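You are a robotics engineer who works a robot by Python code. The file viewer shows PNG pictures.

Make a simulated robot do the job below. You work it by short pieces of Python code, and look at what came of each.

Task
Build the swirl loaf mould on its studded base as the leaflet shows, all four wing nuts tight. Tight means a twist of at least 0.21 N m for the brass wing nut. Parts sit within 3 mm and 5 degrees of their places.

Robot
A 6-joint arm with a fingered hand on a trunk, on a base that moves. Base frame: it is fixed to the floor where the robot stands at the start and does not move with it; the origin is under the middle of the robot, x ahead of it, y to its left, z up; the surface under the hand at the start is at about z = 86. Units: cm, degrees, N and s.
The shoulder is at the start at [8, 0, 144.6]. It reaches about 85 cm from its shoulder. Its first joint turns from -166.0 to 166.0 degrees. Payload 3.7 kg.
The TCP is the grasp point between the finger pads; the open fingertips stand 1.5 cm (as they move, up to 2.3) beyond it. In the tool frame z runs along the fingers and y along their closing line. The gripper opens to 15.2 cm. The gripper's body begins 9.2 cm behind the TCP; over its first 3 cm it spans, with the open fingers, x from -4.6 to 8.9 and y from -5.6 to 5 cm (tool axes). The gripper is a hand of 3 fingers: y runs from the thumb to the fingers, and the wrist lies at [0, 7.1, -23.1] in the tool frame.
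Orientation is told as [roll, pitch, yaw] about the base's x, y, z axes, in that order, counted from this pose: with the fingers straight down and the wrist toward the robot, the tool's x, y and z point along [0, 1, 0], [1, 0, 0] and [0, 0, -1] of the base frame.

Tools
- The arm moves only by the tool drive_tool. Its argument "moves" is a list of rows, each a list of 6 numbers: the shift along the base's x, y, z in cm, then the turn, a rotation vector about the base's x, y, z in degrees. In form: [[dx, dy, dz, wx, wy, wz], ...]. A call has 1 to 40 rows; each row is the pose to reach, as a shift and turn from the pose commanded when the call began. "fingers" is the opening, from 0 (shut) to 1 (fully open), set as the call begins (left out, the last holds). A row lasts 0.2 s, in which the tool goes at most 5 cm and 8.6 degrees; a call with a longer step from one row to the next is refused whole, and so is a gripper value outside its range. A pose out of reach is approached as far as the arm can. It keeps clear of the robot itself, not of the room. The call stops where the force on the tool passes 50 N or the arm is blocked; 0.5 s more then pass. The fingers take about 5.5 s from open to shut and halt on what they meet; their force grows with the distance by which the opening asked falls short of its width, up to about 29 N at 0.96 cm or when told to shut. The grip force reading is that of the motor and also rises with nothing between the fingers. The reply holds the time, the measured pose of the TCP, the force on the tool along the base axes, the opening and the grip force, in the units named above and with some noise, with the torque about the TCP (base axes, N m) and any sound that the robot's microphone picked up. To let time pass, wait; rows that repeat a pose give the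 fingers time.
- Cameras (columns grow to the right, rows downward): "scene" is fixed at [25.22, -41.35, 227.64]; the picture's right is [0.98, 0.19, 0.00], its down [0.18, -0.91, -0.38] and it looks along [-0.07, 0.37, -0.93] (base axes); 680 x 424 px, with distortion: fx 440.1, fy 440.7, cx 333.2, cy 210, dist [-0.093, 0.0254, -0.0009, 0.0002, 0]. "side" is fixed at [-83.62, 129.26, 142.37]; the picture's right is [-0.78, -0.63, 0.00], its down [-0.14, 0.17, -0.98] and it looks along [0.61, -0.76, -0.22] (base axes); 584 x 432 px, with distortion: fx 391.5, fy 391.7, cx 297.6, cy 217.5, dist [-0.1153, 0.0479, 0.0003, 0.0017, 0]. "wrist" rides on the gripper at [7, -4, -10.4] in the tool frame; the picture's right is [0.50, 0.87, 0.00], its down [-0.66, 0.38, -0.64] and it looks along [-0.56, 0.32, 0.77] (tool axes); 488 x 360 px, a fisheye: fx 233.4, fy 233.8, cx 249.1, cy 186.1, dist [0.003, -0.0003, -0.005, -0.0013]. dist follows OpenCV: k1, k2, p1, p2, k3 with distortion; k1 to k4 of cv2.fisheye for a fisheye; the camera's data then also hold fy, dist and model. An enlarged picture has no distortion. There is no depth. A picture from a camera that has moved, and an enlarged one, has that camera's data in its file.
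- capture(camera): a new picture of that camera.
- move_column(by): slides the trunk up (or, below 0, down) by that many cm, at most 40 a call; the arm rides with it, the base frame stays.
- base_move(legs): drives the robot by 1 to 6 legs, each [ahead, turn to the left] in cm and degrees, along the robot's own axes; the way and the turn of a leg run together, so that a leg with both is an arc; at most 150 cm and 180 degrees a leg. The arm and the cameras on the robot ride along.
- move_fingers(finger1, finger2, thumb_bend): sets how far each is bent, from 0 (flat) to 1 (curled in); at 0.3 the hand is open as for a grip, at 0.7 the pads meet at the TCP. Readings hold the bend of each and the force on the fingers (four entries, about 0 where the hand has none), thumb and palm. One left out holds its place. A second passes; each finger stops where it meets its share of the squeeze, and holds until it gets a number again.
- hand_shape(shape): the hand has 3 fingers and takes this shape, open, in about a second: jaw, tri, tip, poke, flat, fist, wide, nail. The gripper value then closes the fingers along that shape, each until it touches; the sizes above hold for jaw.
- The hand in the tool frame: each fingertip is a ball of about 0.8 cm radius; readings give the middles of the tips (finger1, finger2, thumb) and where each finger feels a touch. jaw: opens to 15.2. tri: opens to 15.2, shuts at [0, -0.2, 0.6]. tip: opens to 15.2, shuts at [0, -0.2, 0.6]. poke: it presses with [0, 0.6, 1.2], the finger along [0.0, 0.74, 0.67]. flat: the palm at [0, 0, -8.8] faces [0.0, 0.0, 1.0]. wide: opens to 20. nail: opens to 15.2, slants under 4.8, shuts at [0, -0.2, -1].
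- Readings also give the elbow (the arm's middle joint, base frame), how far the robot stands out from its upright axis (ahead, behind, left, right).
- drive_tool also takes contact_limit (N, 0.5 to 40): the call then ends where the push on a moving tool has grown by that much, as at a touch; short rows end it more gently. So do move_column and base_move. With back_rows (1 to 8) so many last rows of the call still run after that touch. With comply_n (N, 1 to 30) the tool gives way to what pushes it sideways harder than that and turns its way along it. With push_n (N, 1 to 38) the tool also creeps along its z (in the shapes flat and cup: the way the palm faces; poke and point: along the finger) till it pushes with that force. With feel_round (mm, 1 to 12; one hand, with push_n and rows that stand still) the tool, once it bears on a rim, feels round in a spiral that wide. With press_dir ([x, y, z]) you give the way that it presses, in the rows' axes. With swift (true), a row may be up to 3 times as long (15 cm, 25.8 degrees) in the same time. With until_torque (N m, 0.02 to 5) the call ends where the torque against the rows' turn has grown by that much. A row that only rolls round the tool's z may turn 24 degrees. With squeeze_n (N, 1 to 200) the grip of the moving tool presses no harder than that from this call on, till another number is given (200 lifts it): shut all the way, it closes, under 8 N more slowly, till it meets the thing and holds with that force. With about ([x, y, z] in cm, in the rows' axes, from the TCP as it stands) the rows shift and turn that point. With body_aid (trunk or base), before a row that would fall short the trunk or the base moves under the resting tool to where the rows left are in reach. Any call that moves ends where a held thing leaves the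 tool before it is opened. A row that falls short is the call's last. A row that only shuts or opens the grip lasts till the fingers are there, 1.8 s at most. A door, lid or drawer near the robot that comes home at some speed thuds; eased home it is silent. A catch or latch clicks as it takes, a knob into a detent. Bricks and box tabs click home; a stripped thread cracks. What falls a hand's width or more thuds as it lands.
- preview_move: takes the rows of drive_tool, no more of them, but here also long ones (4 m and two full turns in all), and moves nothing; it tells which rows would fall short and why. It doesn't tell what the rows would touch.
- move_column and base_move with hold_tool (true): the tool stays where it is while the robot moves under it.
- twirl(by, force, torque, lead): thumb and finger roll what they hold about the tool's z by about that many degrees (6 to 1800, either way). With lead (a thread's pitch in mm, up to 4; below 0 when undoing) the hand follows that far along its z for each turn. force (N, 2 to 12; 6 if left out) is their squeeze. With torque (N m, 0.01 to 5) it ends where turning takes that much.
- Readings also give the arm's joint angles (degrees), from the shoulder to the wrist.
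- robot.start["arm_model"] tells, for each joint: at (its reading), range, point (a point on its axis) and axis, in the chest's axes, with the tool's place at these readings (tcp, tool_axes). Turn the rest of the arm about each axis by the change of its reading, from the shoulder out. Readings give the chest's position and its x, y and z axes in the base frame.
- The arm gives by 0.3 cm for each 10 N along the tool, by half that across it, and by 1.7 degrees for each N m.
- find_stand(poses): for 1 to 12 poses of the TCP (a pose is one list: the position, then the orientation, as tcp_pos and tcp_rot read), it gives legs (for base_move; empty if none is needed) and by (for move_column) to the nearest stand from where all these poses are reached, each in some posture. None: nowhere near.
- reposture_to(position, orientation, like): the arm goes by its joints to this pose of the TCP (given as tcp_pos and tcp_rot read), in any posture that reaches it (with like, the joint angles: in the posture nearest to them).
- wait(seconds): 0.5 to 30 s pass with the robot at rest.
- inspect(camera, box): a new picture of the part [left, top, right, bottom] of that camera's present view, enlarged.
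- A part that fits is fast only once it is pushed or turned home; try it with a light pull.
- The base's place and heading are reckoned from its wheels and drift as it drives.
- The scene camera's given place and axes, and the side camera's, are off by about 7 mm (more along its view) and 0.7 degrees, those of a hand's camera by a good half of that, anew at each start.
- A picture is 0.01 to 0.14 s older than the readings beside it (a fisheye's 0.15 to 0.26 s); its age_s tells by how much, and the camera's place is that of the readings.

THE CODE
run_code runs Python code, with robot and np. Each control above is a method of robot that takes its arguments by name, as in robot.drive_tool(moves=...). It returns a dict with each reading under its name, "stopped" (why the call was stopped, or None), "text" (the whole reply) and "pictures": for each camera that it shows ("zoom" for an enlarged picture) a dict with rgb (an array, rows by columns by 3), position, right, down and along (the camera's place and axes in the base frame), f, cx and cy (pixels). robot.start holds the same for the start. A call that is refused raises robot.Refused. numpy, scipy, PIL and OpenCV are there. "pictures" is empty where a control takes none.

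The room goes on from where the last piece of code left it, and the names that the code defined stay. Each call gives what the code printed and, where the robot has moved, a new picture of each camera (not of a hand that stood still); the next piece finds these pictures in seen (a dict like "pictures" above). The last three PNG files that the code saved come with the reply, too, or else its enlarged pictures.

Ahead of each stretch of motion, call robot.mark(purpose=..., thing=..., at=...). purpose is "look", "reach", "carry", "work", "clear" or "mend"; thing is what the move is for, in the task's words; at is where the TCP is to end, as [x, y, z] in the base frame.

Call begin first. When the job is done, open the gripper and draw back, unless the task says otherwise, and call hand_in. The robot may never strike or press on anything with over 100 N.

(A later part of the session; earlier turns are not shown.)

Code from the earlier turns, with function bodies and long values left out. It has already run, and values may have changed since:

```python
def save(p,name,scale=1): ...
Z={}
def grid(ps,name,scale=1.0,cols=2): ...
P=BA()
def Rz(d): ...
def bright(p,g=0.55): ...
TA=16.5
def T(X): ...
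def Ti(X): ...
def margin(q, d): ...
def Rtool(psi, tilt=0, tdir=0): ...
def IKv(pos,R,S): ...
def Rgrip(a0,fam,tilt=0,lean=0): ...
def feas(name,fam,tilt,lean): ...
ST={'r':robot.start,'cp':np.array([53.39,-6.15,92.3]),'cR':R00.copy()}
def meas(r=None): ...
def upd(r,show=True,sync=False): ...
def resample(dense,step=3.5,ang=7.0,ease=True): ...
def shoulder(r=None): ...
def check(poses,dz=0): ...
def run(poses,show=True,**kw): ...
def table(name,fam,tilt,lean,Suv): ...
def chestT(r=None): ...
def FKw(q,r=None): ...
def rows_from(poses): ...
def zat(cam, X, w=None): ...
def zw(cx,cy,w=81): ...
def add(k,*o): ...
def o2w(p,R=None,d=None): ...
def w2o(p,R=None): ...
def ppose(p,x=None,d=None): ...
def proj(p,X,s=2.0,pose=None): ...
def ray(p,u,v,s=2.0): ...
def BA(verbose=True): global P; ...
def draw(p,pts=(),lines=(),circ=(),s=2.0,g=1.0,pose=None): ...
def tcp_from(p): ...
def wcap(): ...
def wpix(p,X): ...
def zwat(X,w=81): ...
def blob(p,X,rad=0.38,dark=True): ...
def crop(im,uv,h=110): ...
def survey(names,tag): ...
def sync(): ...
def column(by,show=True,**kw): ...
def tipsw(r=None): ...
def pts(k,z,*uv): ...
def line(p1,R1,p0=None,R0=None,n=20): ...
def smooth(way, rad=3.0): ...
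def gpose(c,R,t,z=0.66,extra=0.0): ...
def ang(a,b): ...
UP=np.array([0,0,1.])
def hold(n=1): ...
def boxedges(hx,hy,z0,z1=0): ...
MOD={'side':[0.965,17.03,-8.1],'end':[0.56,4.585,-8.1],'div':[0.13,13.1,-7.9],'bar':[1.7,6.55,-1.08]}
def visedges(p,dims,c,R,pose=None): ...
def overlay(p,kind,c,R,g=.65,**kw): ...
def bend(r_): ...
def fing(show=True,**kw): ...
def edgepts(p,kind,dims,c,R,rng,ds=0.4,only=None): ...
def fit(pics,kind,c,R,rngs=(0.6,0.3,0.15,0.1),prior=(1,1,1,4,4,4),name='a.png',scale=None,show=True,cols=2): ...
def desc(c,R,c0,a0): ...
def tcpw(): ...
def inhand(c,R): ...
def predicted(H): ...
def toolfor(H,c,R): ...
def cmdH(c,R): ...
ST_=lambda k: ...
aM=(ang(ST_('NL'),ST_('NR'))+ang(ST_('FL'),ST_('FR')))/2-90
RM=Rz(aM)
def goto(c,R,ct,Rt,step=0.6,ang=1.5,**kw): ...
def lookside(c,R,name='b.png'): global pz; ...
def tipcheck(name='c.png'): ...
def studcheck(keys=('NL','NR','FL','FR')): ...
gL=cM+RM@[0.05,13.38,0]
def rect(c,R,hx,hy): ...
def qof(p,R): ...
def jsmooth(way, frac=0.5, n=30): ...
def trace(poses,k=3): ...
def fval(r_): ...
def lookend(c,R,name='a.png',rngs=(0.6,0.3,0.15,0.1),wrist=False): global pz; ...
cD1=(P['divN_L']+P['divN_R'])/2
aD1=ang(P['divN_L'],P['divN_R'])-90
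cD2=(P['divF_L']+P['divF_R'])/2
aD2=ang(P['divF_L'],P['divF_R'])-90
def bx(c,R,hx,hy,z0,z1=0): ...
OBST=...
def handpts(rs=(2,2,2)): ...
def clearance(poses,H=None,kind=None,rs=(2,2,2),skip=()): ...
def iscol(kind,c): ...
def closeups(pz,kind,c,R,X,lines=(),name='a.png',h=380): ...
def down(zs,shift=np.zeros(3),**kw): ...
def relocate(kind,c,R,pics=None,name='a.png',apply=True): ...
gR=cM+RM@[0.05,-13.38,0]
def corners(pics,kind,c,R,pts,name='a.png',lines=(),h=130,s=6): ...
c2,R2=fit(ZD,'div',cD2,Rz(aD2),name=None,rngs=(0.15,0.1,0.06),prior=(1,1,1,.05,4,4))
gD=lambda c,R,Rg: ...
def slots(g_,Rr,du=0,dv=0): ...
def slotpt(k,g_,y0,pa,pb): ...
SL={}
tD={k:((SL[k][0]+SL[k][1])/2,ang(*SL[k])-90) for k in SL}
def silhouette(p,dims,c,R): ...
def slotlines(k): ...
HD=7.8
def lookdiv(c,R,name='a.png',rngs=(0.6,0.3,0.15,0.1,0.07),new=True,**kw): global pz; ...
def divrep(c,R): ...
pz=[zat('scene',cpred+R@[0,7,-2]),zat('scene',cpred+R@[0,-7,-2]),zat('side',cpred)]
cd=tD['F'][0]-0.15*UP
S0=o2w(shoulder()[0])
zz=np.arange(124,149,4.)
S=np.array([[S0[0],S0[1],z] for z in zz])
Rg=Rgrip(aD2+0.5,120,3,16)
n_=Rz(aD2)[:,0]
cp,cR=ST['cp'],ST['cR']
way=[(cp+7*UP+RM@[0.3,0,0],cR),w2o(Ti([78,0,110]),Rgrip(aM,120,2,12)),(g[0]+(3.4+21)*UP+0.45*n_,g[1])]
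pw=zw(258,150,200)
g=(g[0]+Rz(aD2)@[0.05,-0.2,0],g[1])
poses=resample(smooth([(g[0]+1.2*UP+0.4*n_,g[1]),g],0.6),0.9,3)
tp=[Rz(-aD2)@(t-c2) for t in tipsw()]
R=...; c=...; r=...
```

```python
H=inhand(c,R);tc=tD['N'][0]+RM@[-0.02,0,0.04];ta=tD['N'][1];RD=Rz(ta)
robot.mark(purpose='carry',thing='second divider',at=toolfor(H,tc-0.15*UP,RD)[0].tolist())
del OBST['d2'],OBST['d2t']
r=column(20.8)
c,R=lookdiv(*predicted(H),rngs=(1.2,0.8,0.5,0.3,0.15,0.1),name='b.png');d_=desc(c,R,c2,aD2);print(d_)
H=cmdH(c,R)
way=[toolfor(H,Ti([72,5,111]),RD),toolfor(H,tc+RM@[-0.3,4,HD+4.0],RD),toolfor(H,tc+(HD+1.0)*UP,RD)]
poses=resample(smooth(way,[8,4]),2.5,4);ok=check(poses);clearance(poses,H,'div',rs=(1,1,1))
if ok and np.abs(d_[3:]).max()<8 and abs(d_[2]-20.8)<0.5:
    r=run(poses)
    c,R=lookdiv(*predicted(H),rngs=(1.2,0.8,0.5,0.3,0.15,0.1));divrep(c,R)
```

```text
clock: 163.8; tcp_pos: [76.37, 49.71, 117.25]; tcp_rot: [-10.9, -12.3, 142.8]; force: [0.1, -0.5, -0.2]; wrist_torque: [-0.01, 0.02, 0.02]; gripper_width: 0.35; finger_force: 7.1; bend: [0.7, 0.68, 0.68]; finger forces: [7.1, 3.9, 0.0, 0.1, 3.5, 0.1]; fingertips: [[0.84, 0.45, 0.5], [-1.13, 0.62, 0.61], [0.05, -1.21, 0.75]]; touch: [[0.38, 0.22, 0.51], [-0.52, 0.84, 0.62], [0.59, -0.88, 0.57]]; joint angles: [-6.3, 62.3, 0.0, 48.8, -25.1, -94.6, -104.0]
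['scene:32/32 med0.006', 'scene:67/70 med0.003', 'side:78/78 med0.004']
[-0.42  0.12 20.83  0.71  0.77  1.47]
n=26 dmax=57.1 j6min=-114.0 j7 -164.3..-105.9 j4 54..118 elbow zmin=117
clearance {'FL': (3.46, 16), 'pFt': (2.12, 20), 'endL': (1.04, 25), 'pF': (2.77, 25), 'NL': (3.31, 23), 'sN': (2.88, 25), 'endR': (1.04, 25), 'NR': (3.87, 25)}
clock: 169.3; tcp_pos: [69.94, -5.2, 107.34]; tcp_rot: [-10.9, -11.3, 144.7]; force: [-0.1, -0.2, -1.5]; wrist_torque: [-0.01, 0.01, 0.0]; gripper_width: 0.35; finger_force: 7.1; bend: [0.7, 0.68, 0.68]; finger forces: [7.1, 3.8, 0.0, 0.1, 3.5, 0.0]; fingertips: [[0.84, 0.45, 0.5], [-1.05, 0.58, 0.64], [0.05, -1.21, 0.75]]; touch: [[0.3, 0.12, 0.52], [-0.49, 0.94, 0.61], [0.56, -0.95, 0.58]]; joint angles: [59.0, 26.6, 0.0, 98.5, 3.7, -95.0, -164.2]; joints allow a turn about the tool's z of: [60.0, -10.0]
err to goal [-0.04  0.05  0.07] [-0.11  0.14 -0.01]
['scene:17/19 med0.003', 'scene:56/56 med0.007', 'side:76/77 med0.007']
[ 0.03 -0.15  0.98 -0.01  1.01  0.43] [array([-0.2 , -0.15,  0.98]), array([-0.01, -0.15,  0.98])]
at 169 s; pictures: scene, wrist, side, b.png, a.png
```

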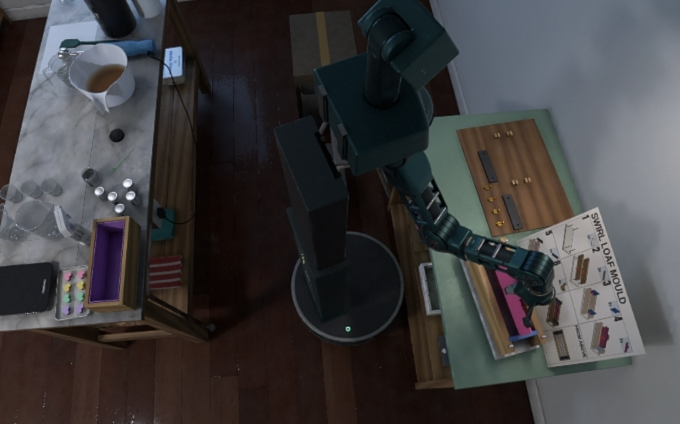

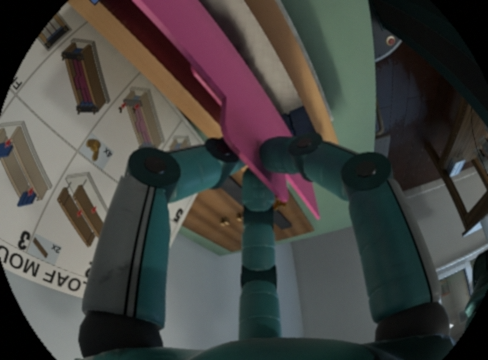

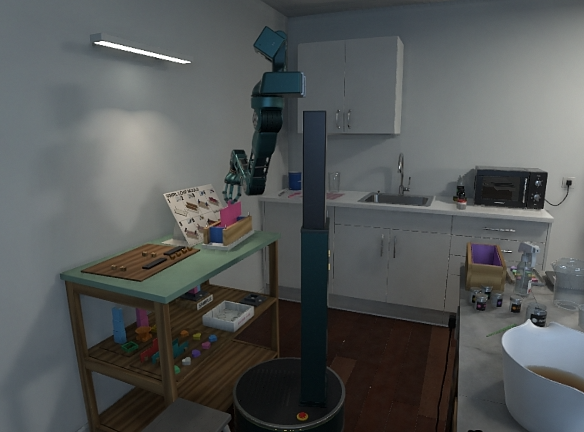

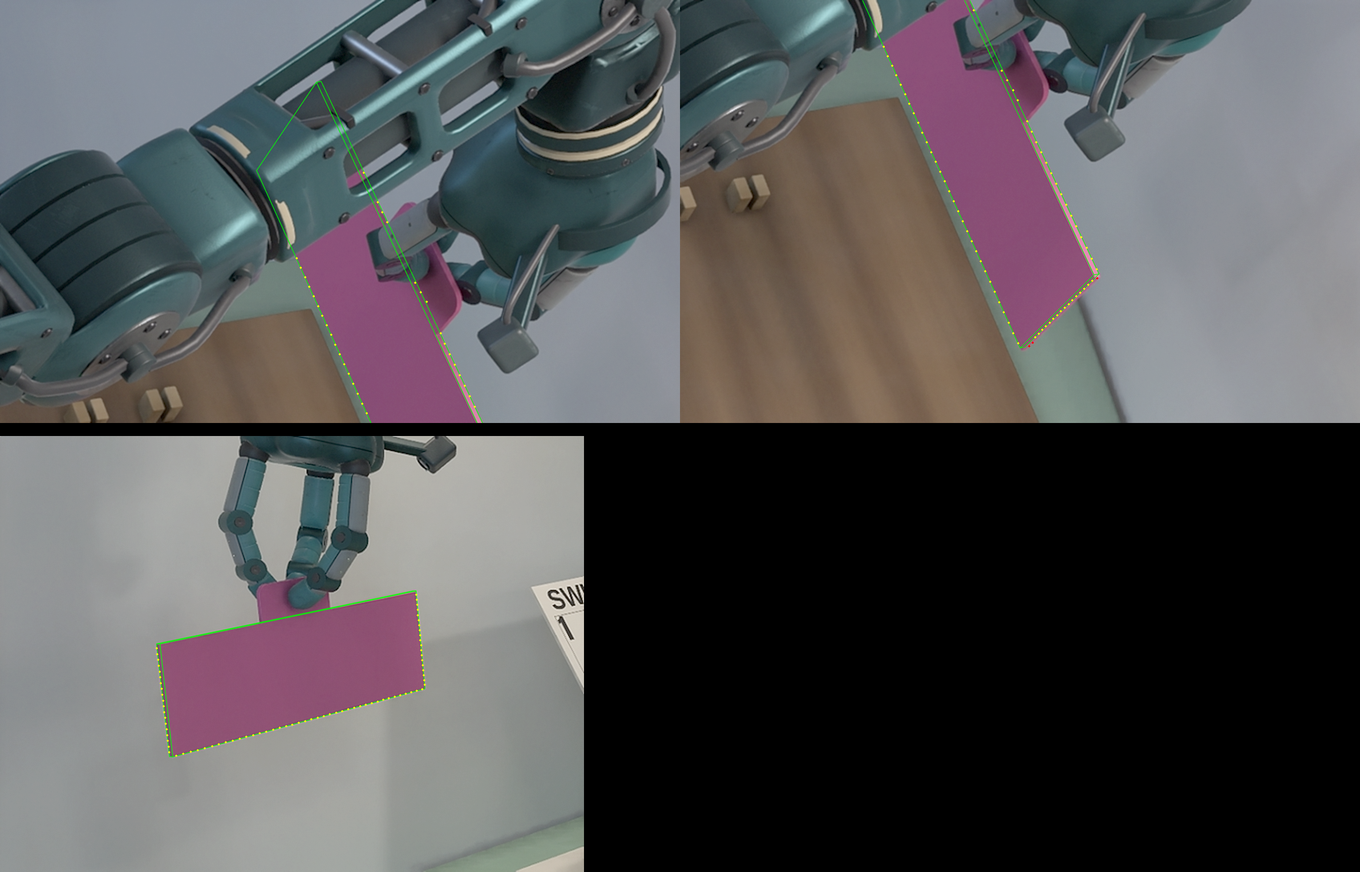

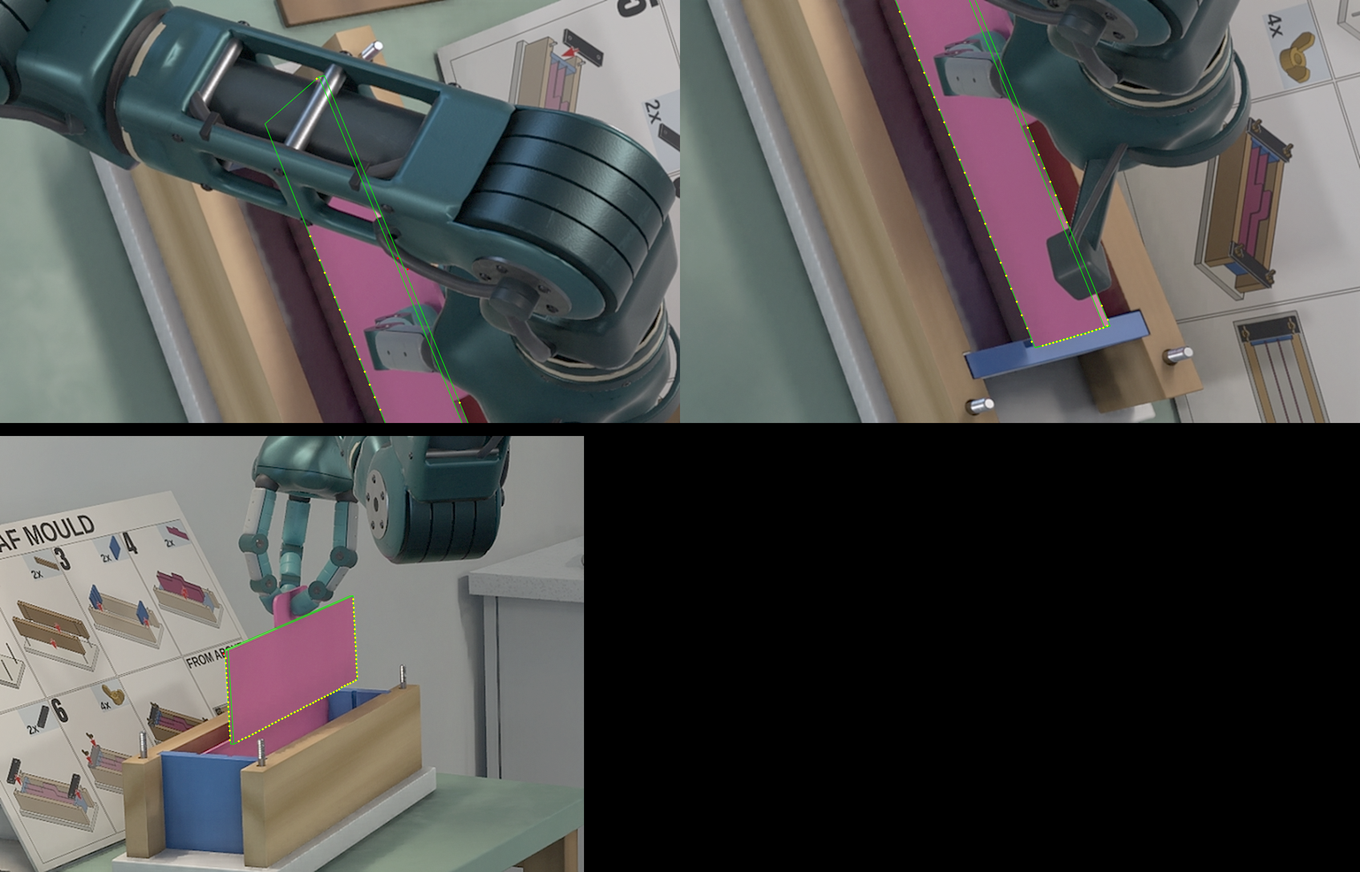

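```python
ct=tc+(HD+0.25)*UP
r=goto(c,R,ct,RD,step=0.3,ang=0.5)
c,R=lookdiv(ct,RD,name=None,rngs=(0.3,0.2,0.12));divrep(c,R)
corners(pz,'div',c,R,[c+R@[0,a*13.1,-HD] for a in(1,-1)],h=180,s=10,lines=slotlines('N'))
```

```text
n=3 dmax=45.0 j6min=-94.4 j7 -164.1..-163.8 j4 99..99 elbow zmin=118
clock: 170.3; tcp_pos: [69.79, -4.9, 106.58]; tcp_rot: [-12.2, -11.0, 144.4]; force: [0.4, -0.1, -1.2]; wrist_torque: [0.0, 0.02, 0.02]; gripper_width: 0.35; finger_force: 7.1; bend: [0.7, 0.68, 0.68]; finger forces: [7.0, 3.8, 0.0, 0.0, 3.4, 0.0]; fingertips: [[0.84, 0.45, 0.5], [-1.05, 0.58, 0.64], [0.05, -1.21, 0.75]]; touch: [[0.31, 0.16, 0.54], [-0.52, 0.91, 0.62], [0.64, -0.93, 0.56]]; joint angles: [59.4, 25.3, 0.0, 98.9, 4.5, -93.5, -163.6]; joints allow a turn about the tool's z of: [60.0, -10.0]
err to goal [-0.07  0.25  0.03] [ 0.33  0.08 -0.13]
['scene:19/19 med0.023', 'scene:56/57 med0.005', 'side:76/78 med0.008']
[ 0.02  0.07  0.26  0.32 -0.13 -0.09] [array([0.06, 0.11, 0.34]), array([0.01, 0.11, 0.19])]
at 170 s; pictures: scene, wrist, side, a.png
```

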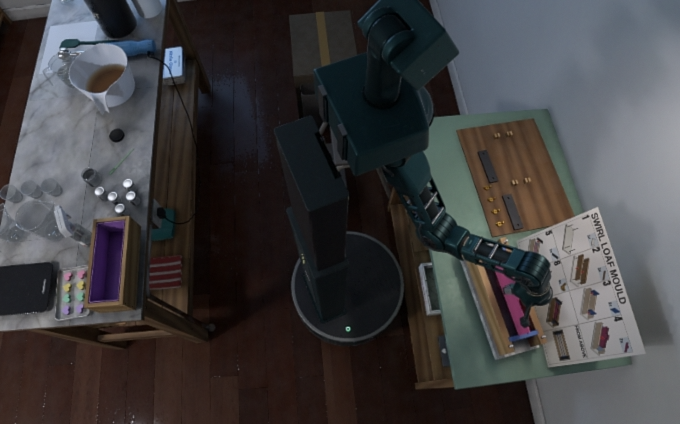

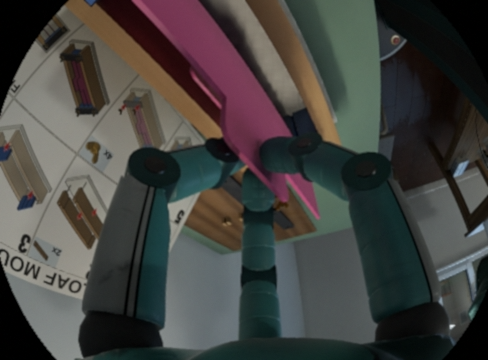

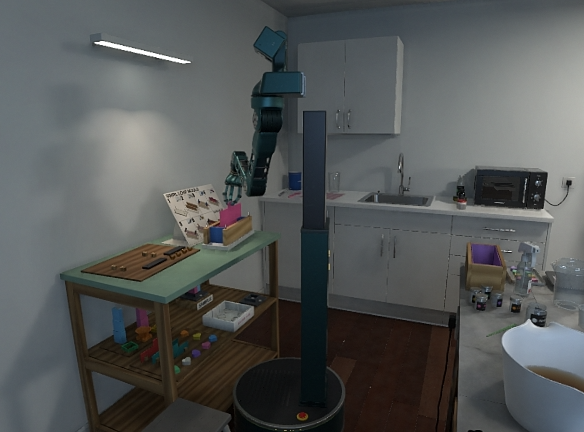

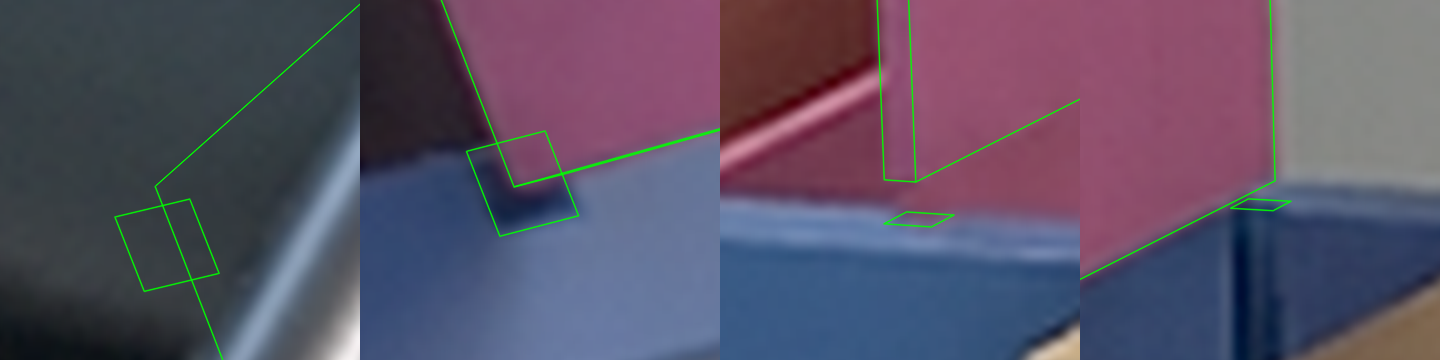

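```python
r=down([0.06],RD@[-0.04,-0.11,0],show=False)
c,R=lookdiv(c,R,name=None,rngs=(0.3,0.2,0.12));divrep(c,R)
e=np.array([RD.T@(c+R@[0,s_*13.1,-HD]-tc)-[0,s_*13.1,0] for s_ in (1,-1)])
H=inhand(c,R)
if np.abs(e[:,:2]).max()<0.065:
    r=down([0.12,0.25,0.4,0.6,0.85,1.2],contact_limit=1.8)
    c,R=predicted(H);divrep(c,R)
    pz=[zat('scene',c+R@[0,7,-4]),zat('scene',c+R@[0,-7,-4]),zat('side',c-3*UP)]
corners(pz,'div',c,R,[SL['N'][0],SL['N'][1],c+R@[0,13.1,0],c+R@[0,-13.1,0]],h=180,s=8,lines=slotlines('N'))
```

```text
n=1 dmax=45.0 j6min=-93.1 j7 -164.0..-164.0 j4 99..99 elbow zmin=118
['scene:17/19 med0.004', 'scene:57/59 med0.014', 'side:74/77 med0.008']
[-0.02 -0.02  0.23  0.3   0.05 -0.13] [array([0.  , 0.02, 0.3 ]), array([-0.06,  0.02,  0.16])]
n=6 dmax=45.5 j6min=-92.9 j7 -164.1..-164.0 j4 97..99 elbow zmin=118
clock: 172.6; tcp_pos: [69.8, -5.1, 105.29]; tcp_rot: [-12.2, -11.0, 144.4]; force: [-0.2, 0.4, 0.3]; wrist_torque: [0.02, -0.01, -0.03]; gripper_width: 0.35; finger_force: 6.6; bend: [0.7, 0.68, 0.68]; finger forces: [7.1, 3.7, 0.0, 0.0, 3.6, 0.1]; fingertips: [[0.84, 0.45, 0.5], [-1.05, 0.58, 0.64], [0.05, -1.21, 0.75]]; touch: [[0.37, 0.19, 0.59], [-0.48, 0.89, 0.6], [0.63, -0.93, 0.59]]; joint angles: [59.5, 24.4, 0.0, 97.4, 4.6, -91.2, -164.0]; joints allow a turn about the tool's z of: [60.0, 0.0]
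err to goal [-0.06  0.17  0.  ] [ 0.33  0.08 -0.13]
[-0.31  0.21 -0.99  0.43  0.07 -0.16] [array([-0.28,  0.26, -0.89]), array([-0.36,  0.26, -1.09])]
at 173 s; pictures: scene, wrist, side, a.png
```

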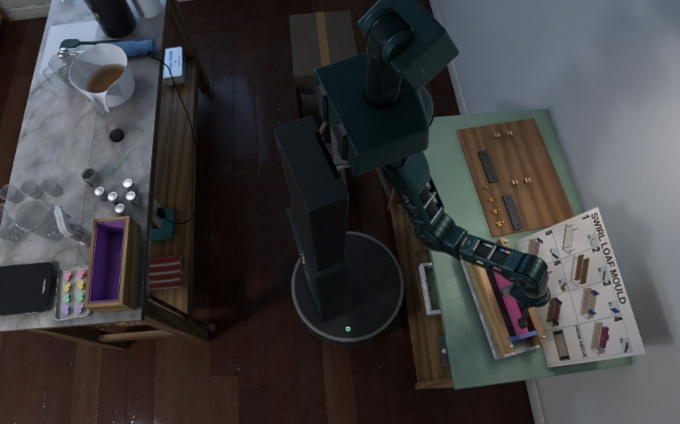

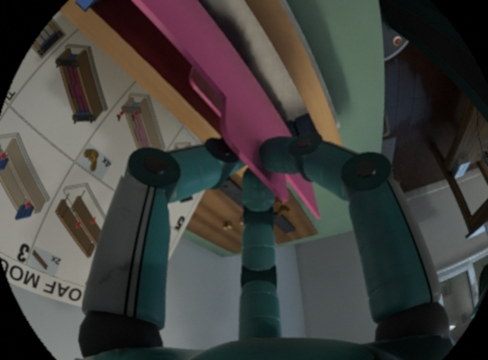

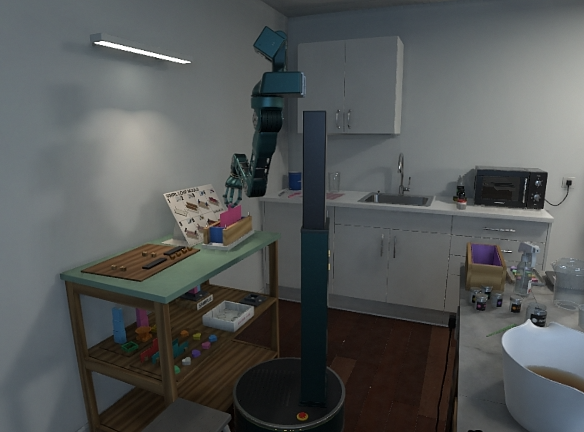

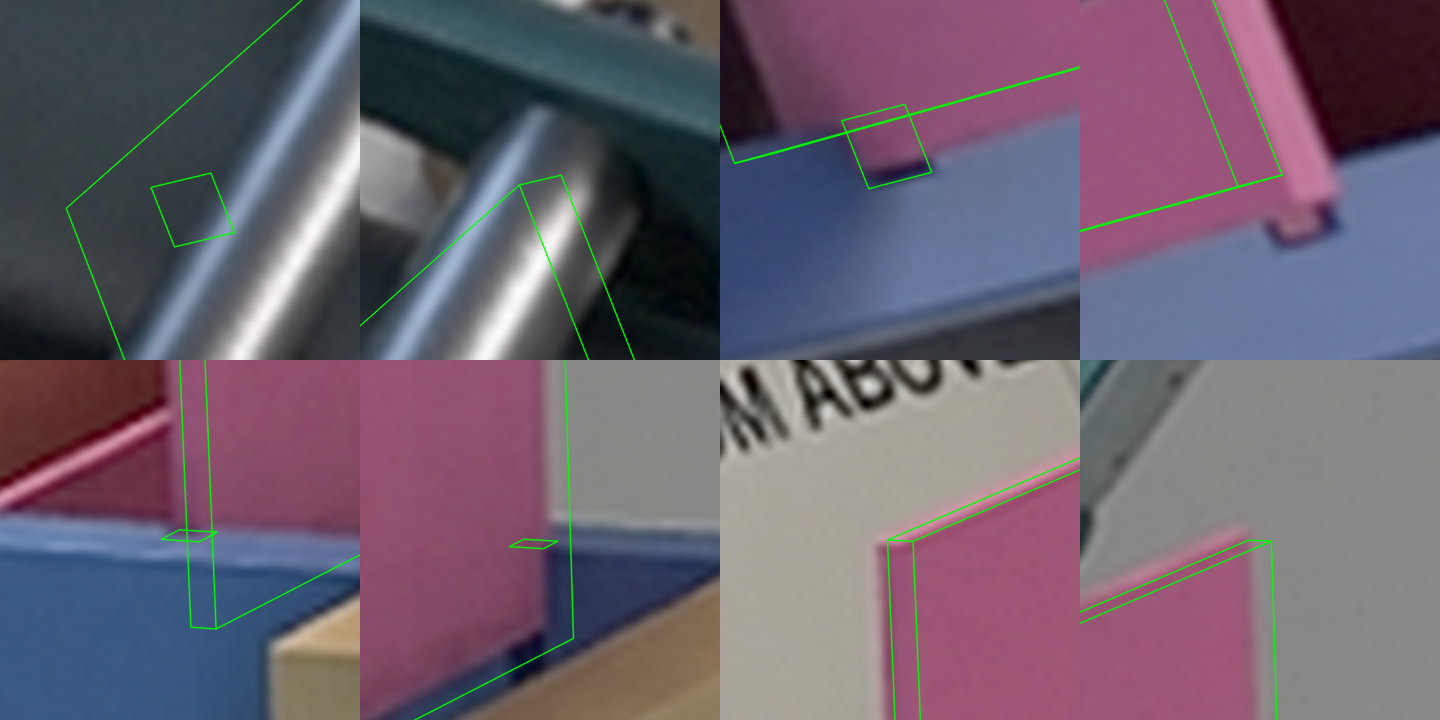

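```python
zs=list(np.arange(0.35,6.4,0.45))+[6.55,6.8,6.98,7.1]
r=down(zs,contact_limit=2.5)
c=tc-0.2*UP
pz=[zat('scene',c+RD@[0,-7,-2]),zat('side',c)]
grid([overlay(p,'div',c,RD) for p in pz],'a.png',.6)
# bars
cB=[(P[f'bar{i}_hL']+P[f'bar{i}_hR'])/2 for i in(1,2)];aB=[ang(P[f'bar{i}_hL'],P[f'bar{i}_hR'])-90 for i in(1,2)]
for dm in ((1.7,6.55,1.0),(1.68,6.55,0.9),(1.7,6.55,0.85)):
  MOD['bar']=[dm[0],dm[1],-dm[2]]
  for i in (0,1):
    c_,R_=fit([zat('scene',cB[i]),zat('side',cB[i])],'bar',cB[i],Rz(aB[i]),rngs=(0.2,0.1),name='b.png');print(dm,desc(c_,R_,cB[i],aB[i]),np.linalg.norm(P[f'bar{i+1}_hL']-P[f'bar{i+1}_hR']))
```

```text
n=18 dmax=48.9 j6min=-90.2 j7 -165.2..-164.2 j4 87..97 elbow zmin=117
clock: 176.6; tcp_pos: [69.77, -5.24, 98.28]; tcp_rot: [-12.2, -11.0, 144.4]; force: [0.1, 0.1, 0.7]; wrist_torque: [0.03, 0.02, 0.0]; gripper_width: 0.35; finger_force: 7.3; bend: [0.7, 0.68, 0.68]; finger forces: [7.3, 3.7, 0.0, 0.0, 3.6, 0.0]; fingertips: [[0.84, 0.45, 0.5], [-1.05, 0.58, 0.64], [-0.07, -1.21, 0.51]]; touch: [[0.23, 0.2, 0.5], [-0.47, 0.86, 0.56], [0.47, -0.85, 0.59]]; joint angles: [59.6, 20.9, 0.0, 87.2, 4.7, -77.4, -165.1]; joints allow a turn about the tool's z of: [100.0, 0.0]
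err to goal [-0.09  0.03  0.09] [ 0.33  0.08 -0.13]
['scene:86/86 med0.007', 'side:111/123 med0.012']
(1.7, 6.55, 1.0) [-0.01  0.02  0.03  0.    0.27 -0.02] 10.307115720888566
['scene:65/65 med0.003', 'side:84/97 med0.010']
(1.7, 6.55, 1.0) [ 0.02  0.01  0.03 -0.01  0.03  0.07] 10.420542209313986
['scene:85/107 med0.011', 'side:119/123 med0.024']
(1.68, 6.55, 0.9) [-0.    0.04  0.   -0.14 -0.64 -0.06] 10.307115720888566
['scene:59/77 med0.017', 'side:88/99 med0.008']
(1.68, 6.55, 0.9) [ 0.02  0.01  0.02 -0.03 -0.49 -0.05] 10.420542209313986
['scene:82/100 med0.005', 'side:86/124 med0.010']
(1.7, 6.55, 0.85) [-0.01  0.03  0.02 -0.08  0.19 -0.04] 10.307115720888566
['scene:67/86 med0.008', 'side:70/89 med0.005']
(1.7, 6.55, 0.85) [ 0.02  0.    0.02  0.   -0.06  0.01] 10.420542209313986
at 177 s; pictures: scene, wrist, side, a.png, b.png
```

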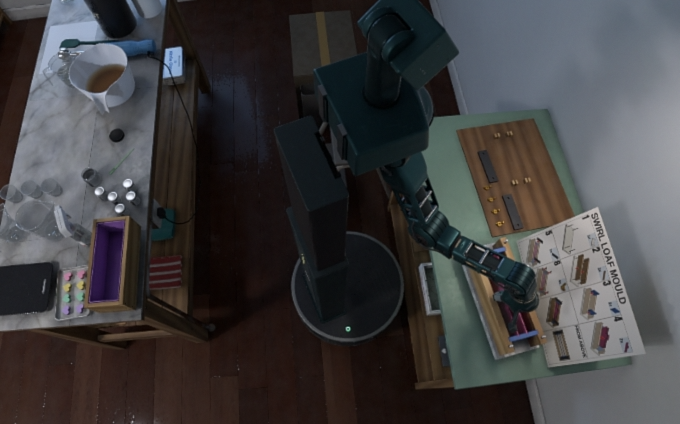

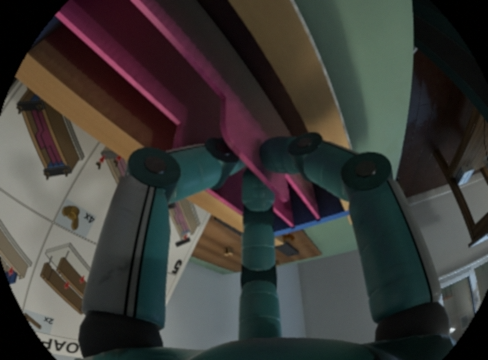

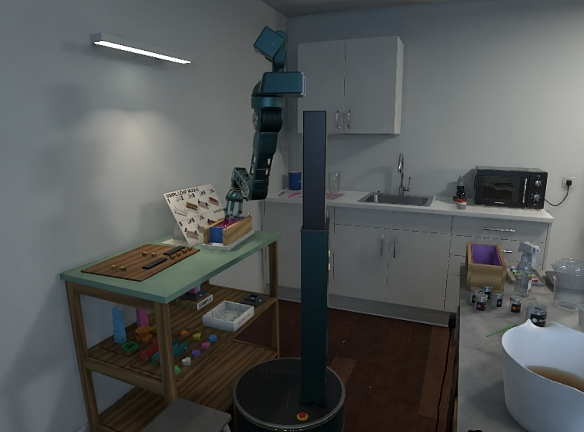

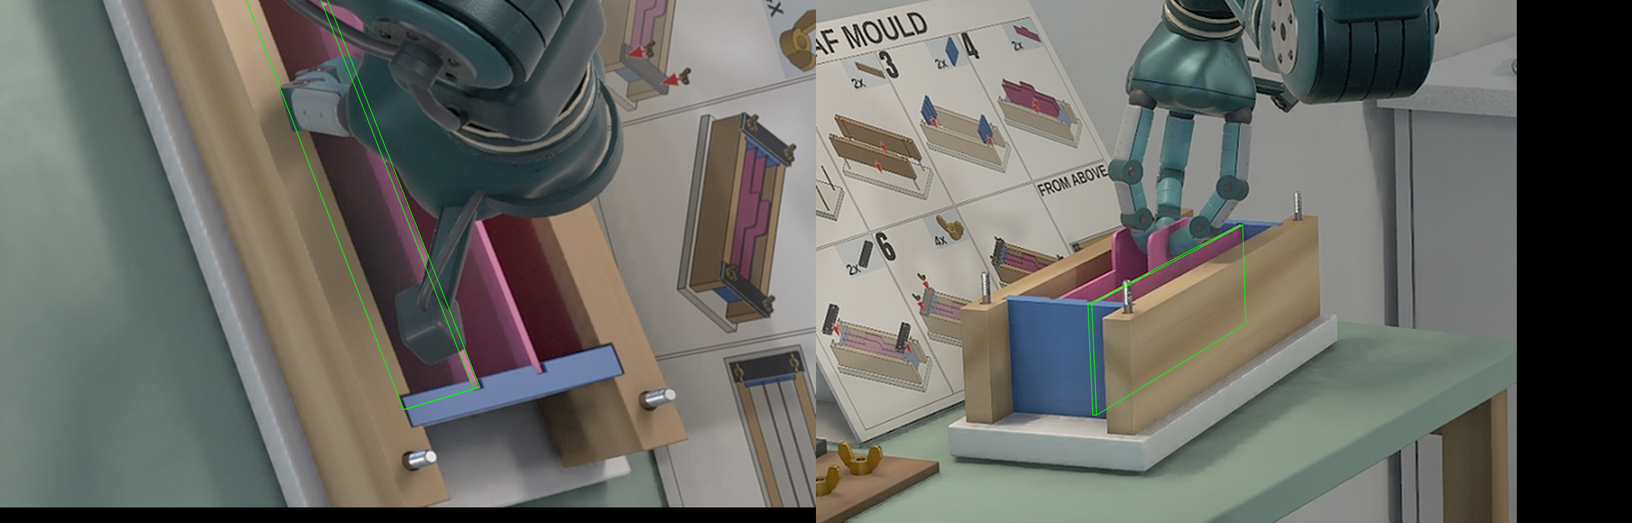

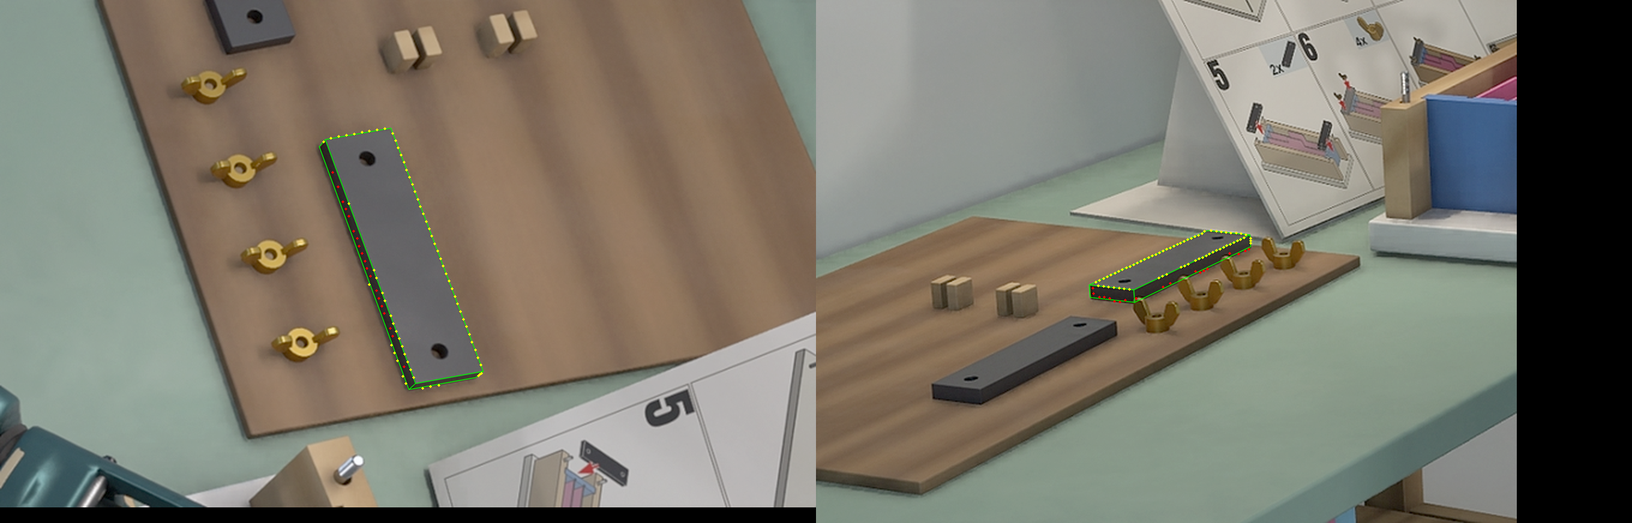

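```python
MOD['bar']=[1.7,6.55,-1.0];BAR=[]
for i in (0,1):
    c_,R_=fit([zat('scene',cB[i]),zat('side',cB[i])],'bar',cB[i],Rz(aB[i]),rngs=(0.2,0.1),name=None,prior=(1,1,1,.03,.03,4),show=False);BAR.append((c_,ang(R_[:,0],0)))
ZTR=BAR[0][0][2]-1.0
for i in (0,1): OBST[f'bar{i+1}']=bx(BAR[i][0],Rz(BAR[i][1]),1.7,6.55,-1)
for i in range(1,5): OBST[f'nut{i}']=bx(P[f'nut{i}'],Rz(TA+4),1.6,.75,-.9,1.3)
OBST['table']=bx(Ti([76,-1,ZTR]),Rz(TA),27,49,-4)
for j,cc in enumerate((cD1,cD2)):
    for s_ in (1,-1): OBST[f'rack{j}{s_}']=bx(np.r_[(cc+Rz(aD1)@[-0.2,s_*10.2,0])[:2],ZTR],Rz(aD1),1.1,.85,0,1.9)
cd=tD['N'][0]-0.15*UP;OBST['pN']=bx(cd,RM,.14,13.1,-7.8);OBST['pNt']=bx(cd,RM,.14,3.6,0,2.8)
robot.mark(purpose='clear',thing='second divider',at=(ST['cp']+6*UP).tolist())
r=run(hold(1),fingers=0.11)
cb,ab=BAR[0];Rg=Rgrip(ab,180)
g=w2o(np.r_[cb[:2],ZTR+1.5]-Rg@[0,-0.75,0],Rg)
cp,cR=ST['cp'],ST['cR']
r=run([(cp+z*UP,cR) for z in (0.6,1.8,3.0)],show=False);print(r['stopped'])
way=[(cp+7*UP,cR),w2o(Ti([69,2,104]),Rgrip(aM,150,0,6)),(g[0]+9*UP,g[1]),(g[0]+2.3*UP,g[1])]
poses=resample(smooth(way,[3,10,4]),3.8,7);ok=check(poses);clearance(poses[2:]+[g],rs=(4.2,)*3)
if ok:
    robot.mark(purpose='reach',thing='first clamp bar',at=g[0].tolist())
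    r=run(poses,fingers=fval(4.2),squeeze_n=14)
    relocate('bar',cb,Rz(ab),apply=False);tipcheck()
    print([Rz(-ab)@(t-cb) for t in tipsw()])
```

```text
clock: 178.0; tcp_pos: [69.81, -5.23, 98.28]; tcp_rot: [-12.2, -11.0, 144.4]; force: [0.3, 0.6, -0.3]; mean force: [0.18, 0.01, 0.26]; wrist_torque: [0.0, 0.0, -0.01]; gripper_width: 1.62; finger_force: 0.2; bend: [0.67, 0.65, 0.66]; finger forces: [0.0, 0.0, 0.0, 0.1, 0.0, 0.0]; fingertips: [[1.27, 0.84, 0.65], [-1.58, 0.9, 0.51], [0.02, -1.65, 0.56]]; joint angles: [59.5, 21.0, 0.0, 87.1, 4.6, -77.4, -165.1]; joints allow a turn about the tool's z of: [100.0, 0.0]
err to goal [-0.05  0.04  0.09] [ 0.33  0.08 -0.13]
None
n=18 dmax=54.6 j6min=-92.0 j7 -164.5..-150.8 j4 66..116 elbow zmin=115
clearance {'pFt': (3.81, 0), 'pNt': (4.69, 0), 'FL': (4.08, 4), 'bar1': (0.27, 16), 'nut1': (1.7, 16), 'table': (-0.04, 16)}
clock: 183.3; tcp_pos: [64.45, 43.88, 90.75]; tcp_rot: [-0.2, -0.4, -157.8]; force: [0.1, 0.3, 0.1]; wrist_torque: [-0.02, -0.01, 0.05]; gripper_width: 6.71; finger_force: 0.0; bend: [0.52, 0.52, 0.52]; finger forces: [0.0, 0.0, 0.0, 0.0, 0.0, 0.0]; fingertips: [[3.69, 2.13, 0.61], [-3.59, 2.08, 0.66], [0.03, -4.25, 0.63]]; joint angles: [-11.8, 23.7, 0.0, 65.1, -18.0, -52.8, -150.9]; joints allow a turn about the tool's z of: [70.0, -10.0]
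err to goal [-0.01  0.24  0.22] [ 0.03  0.45 -0.  ]
['wrist:77/100 med0.028']
seen by wrist [-0.05  0.06 -0.   -0.   -0.    0.23]
[array([-2.82, -3.38,  2.32]), array([-2.76,  3.9 ,  2.28]), array([3.56, 0.27, 2.27])]
at 183 s; pictures: scene, wrist, side, a.png, c.png
```

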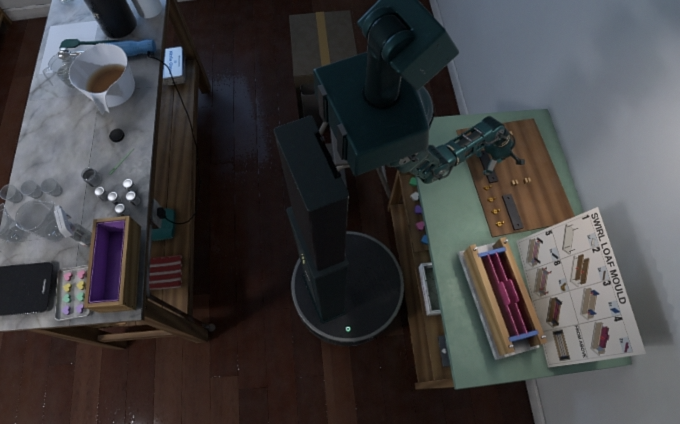

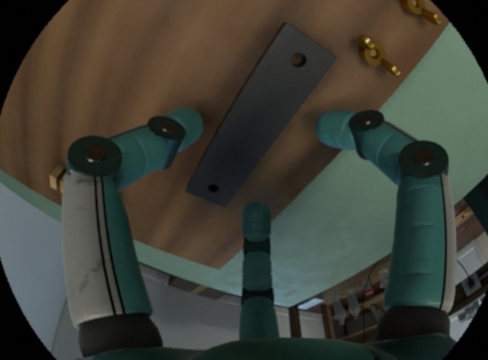

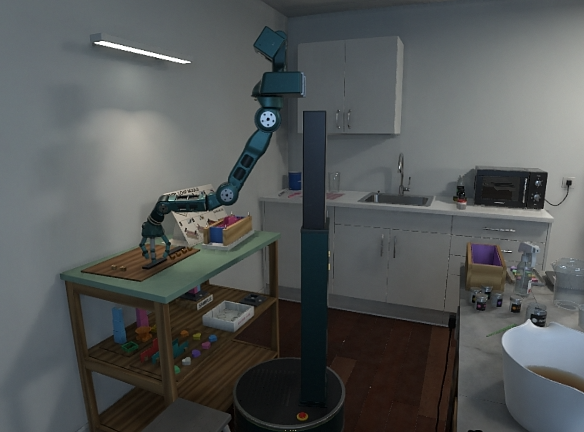

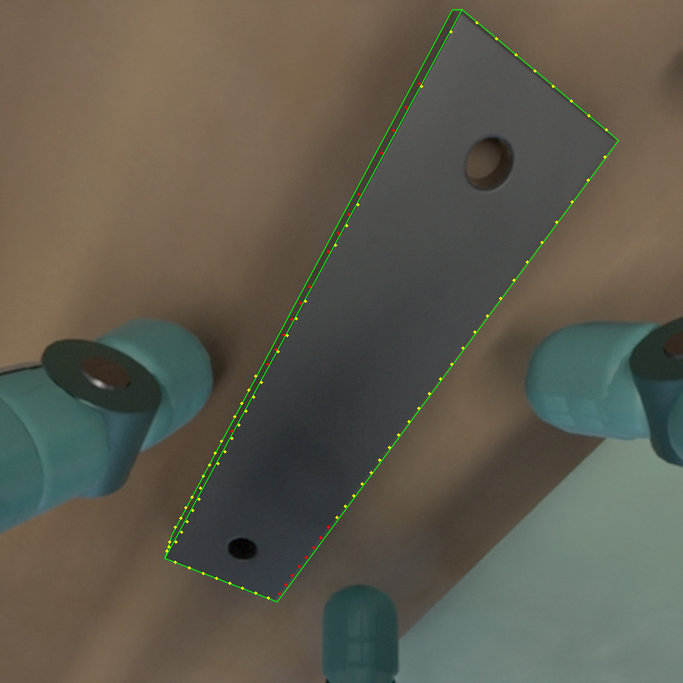

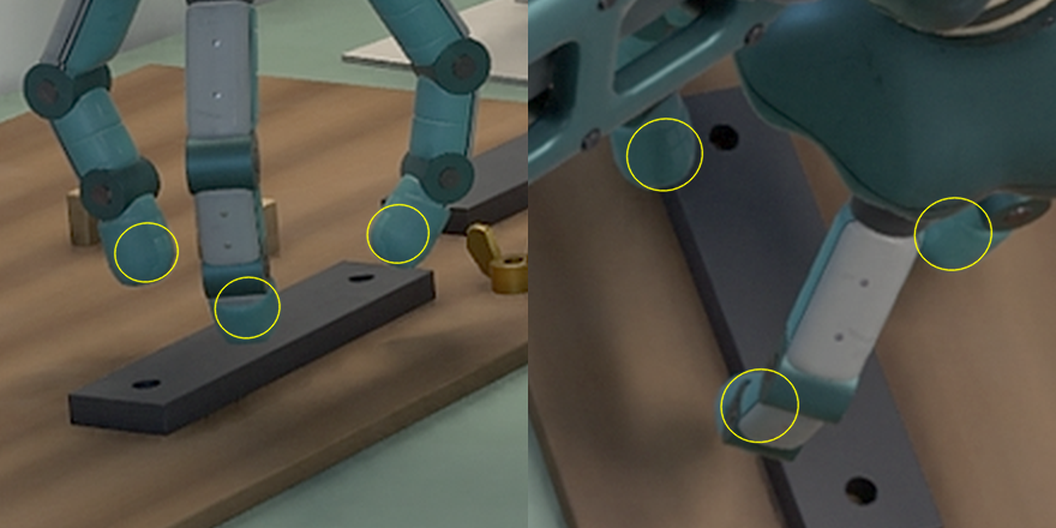

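```python
r=down([0.45,0.9,1.35,1.8,2.1,2.3,2.45,2.6,2.75,2.9],Rz(ab)@[0,-0.2,0],contact_limit=2.0)
print([Rz(-ab)@(t-cb) for t in tipsw()],meas()[0][2]-ZTR,ST['cp'])
```

```text
n=10 dmax=56.4 j6min=-51.6 j7 -150.8..-148.0 j4 57..65 elbow zmin=118
clock: 185.2; tcp_pos: [64.39, 43.62, 88.42]; tcp_rot: [-0.3, -0.4, -157.8]; force: [-0.2, 0.1, 0.4]; wrist_torque: [0.04, -0.04, -0.01]; gripper_width: 6.74; finger_force: 0.0; bend: [0.52, 0.52, 0.52]; finger forces: [0.0, 0.2, 0.0, 0.1, 0.1, 0.0]; fingertips: [[3.69, 2.13, 0.61], [-3.59, 2.08, 0.66], [0.03, -4.25, 0.63]]; joint angles: [-11.5, 24.3, 0.0, 59.3, -19.1, -47.7, -149.0]; joints allow a turn about the tool's z of: [60.0, -10.0]; stopped in row 7: the force on the tool changed by as much as was asked; the commanded pose now lies on the row's line, as far along as the tool got
err to goal [-0.15  0.17  0.79] [ 0.13  0.48 -0.  ]
[array([-2.94, -3.65,  0.15]), array([-2.89,  3.63,  0.12]), array([3.44, 0.01, 0.1 ])] 1.6949967608078538 [64.39 43.62 88.42]
at 185 s; pictures: scene, wrist, side
```

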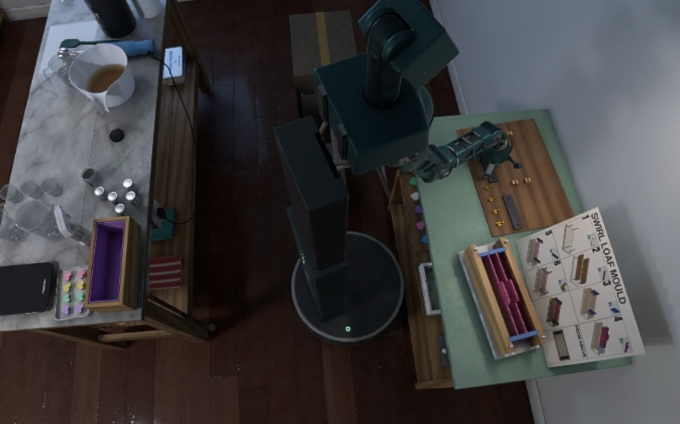

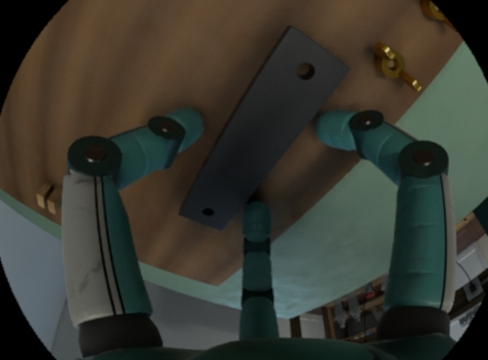

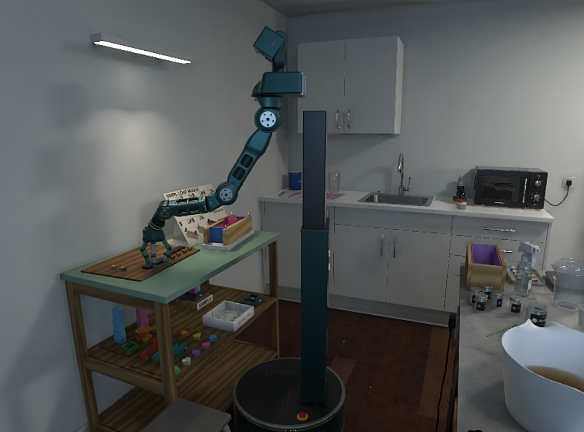

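```python
t=tipsw();p=zat('side',cb)
save(crop(draw(p,circ=[(x,.8) for x in t],lines=[(a,b) for i,a,b in visedges(p,MOD['bar'],cb,Rz(ab))],s=8,g=.6),proj(p,cb+UP,8),650)[200:1100],'a.png')
p=zw(258,160,170);save(overlay(p,'bar',cb,Rz(ab),circ=[(x,.8) for x in t],g=.55),'b.png')
```

```text
at 185 s; pictures: a.png, b.png
```

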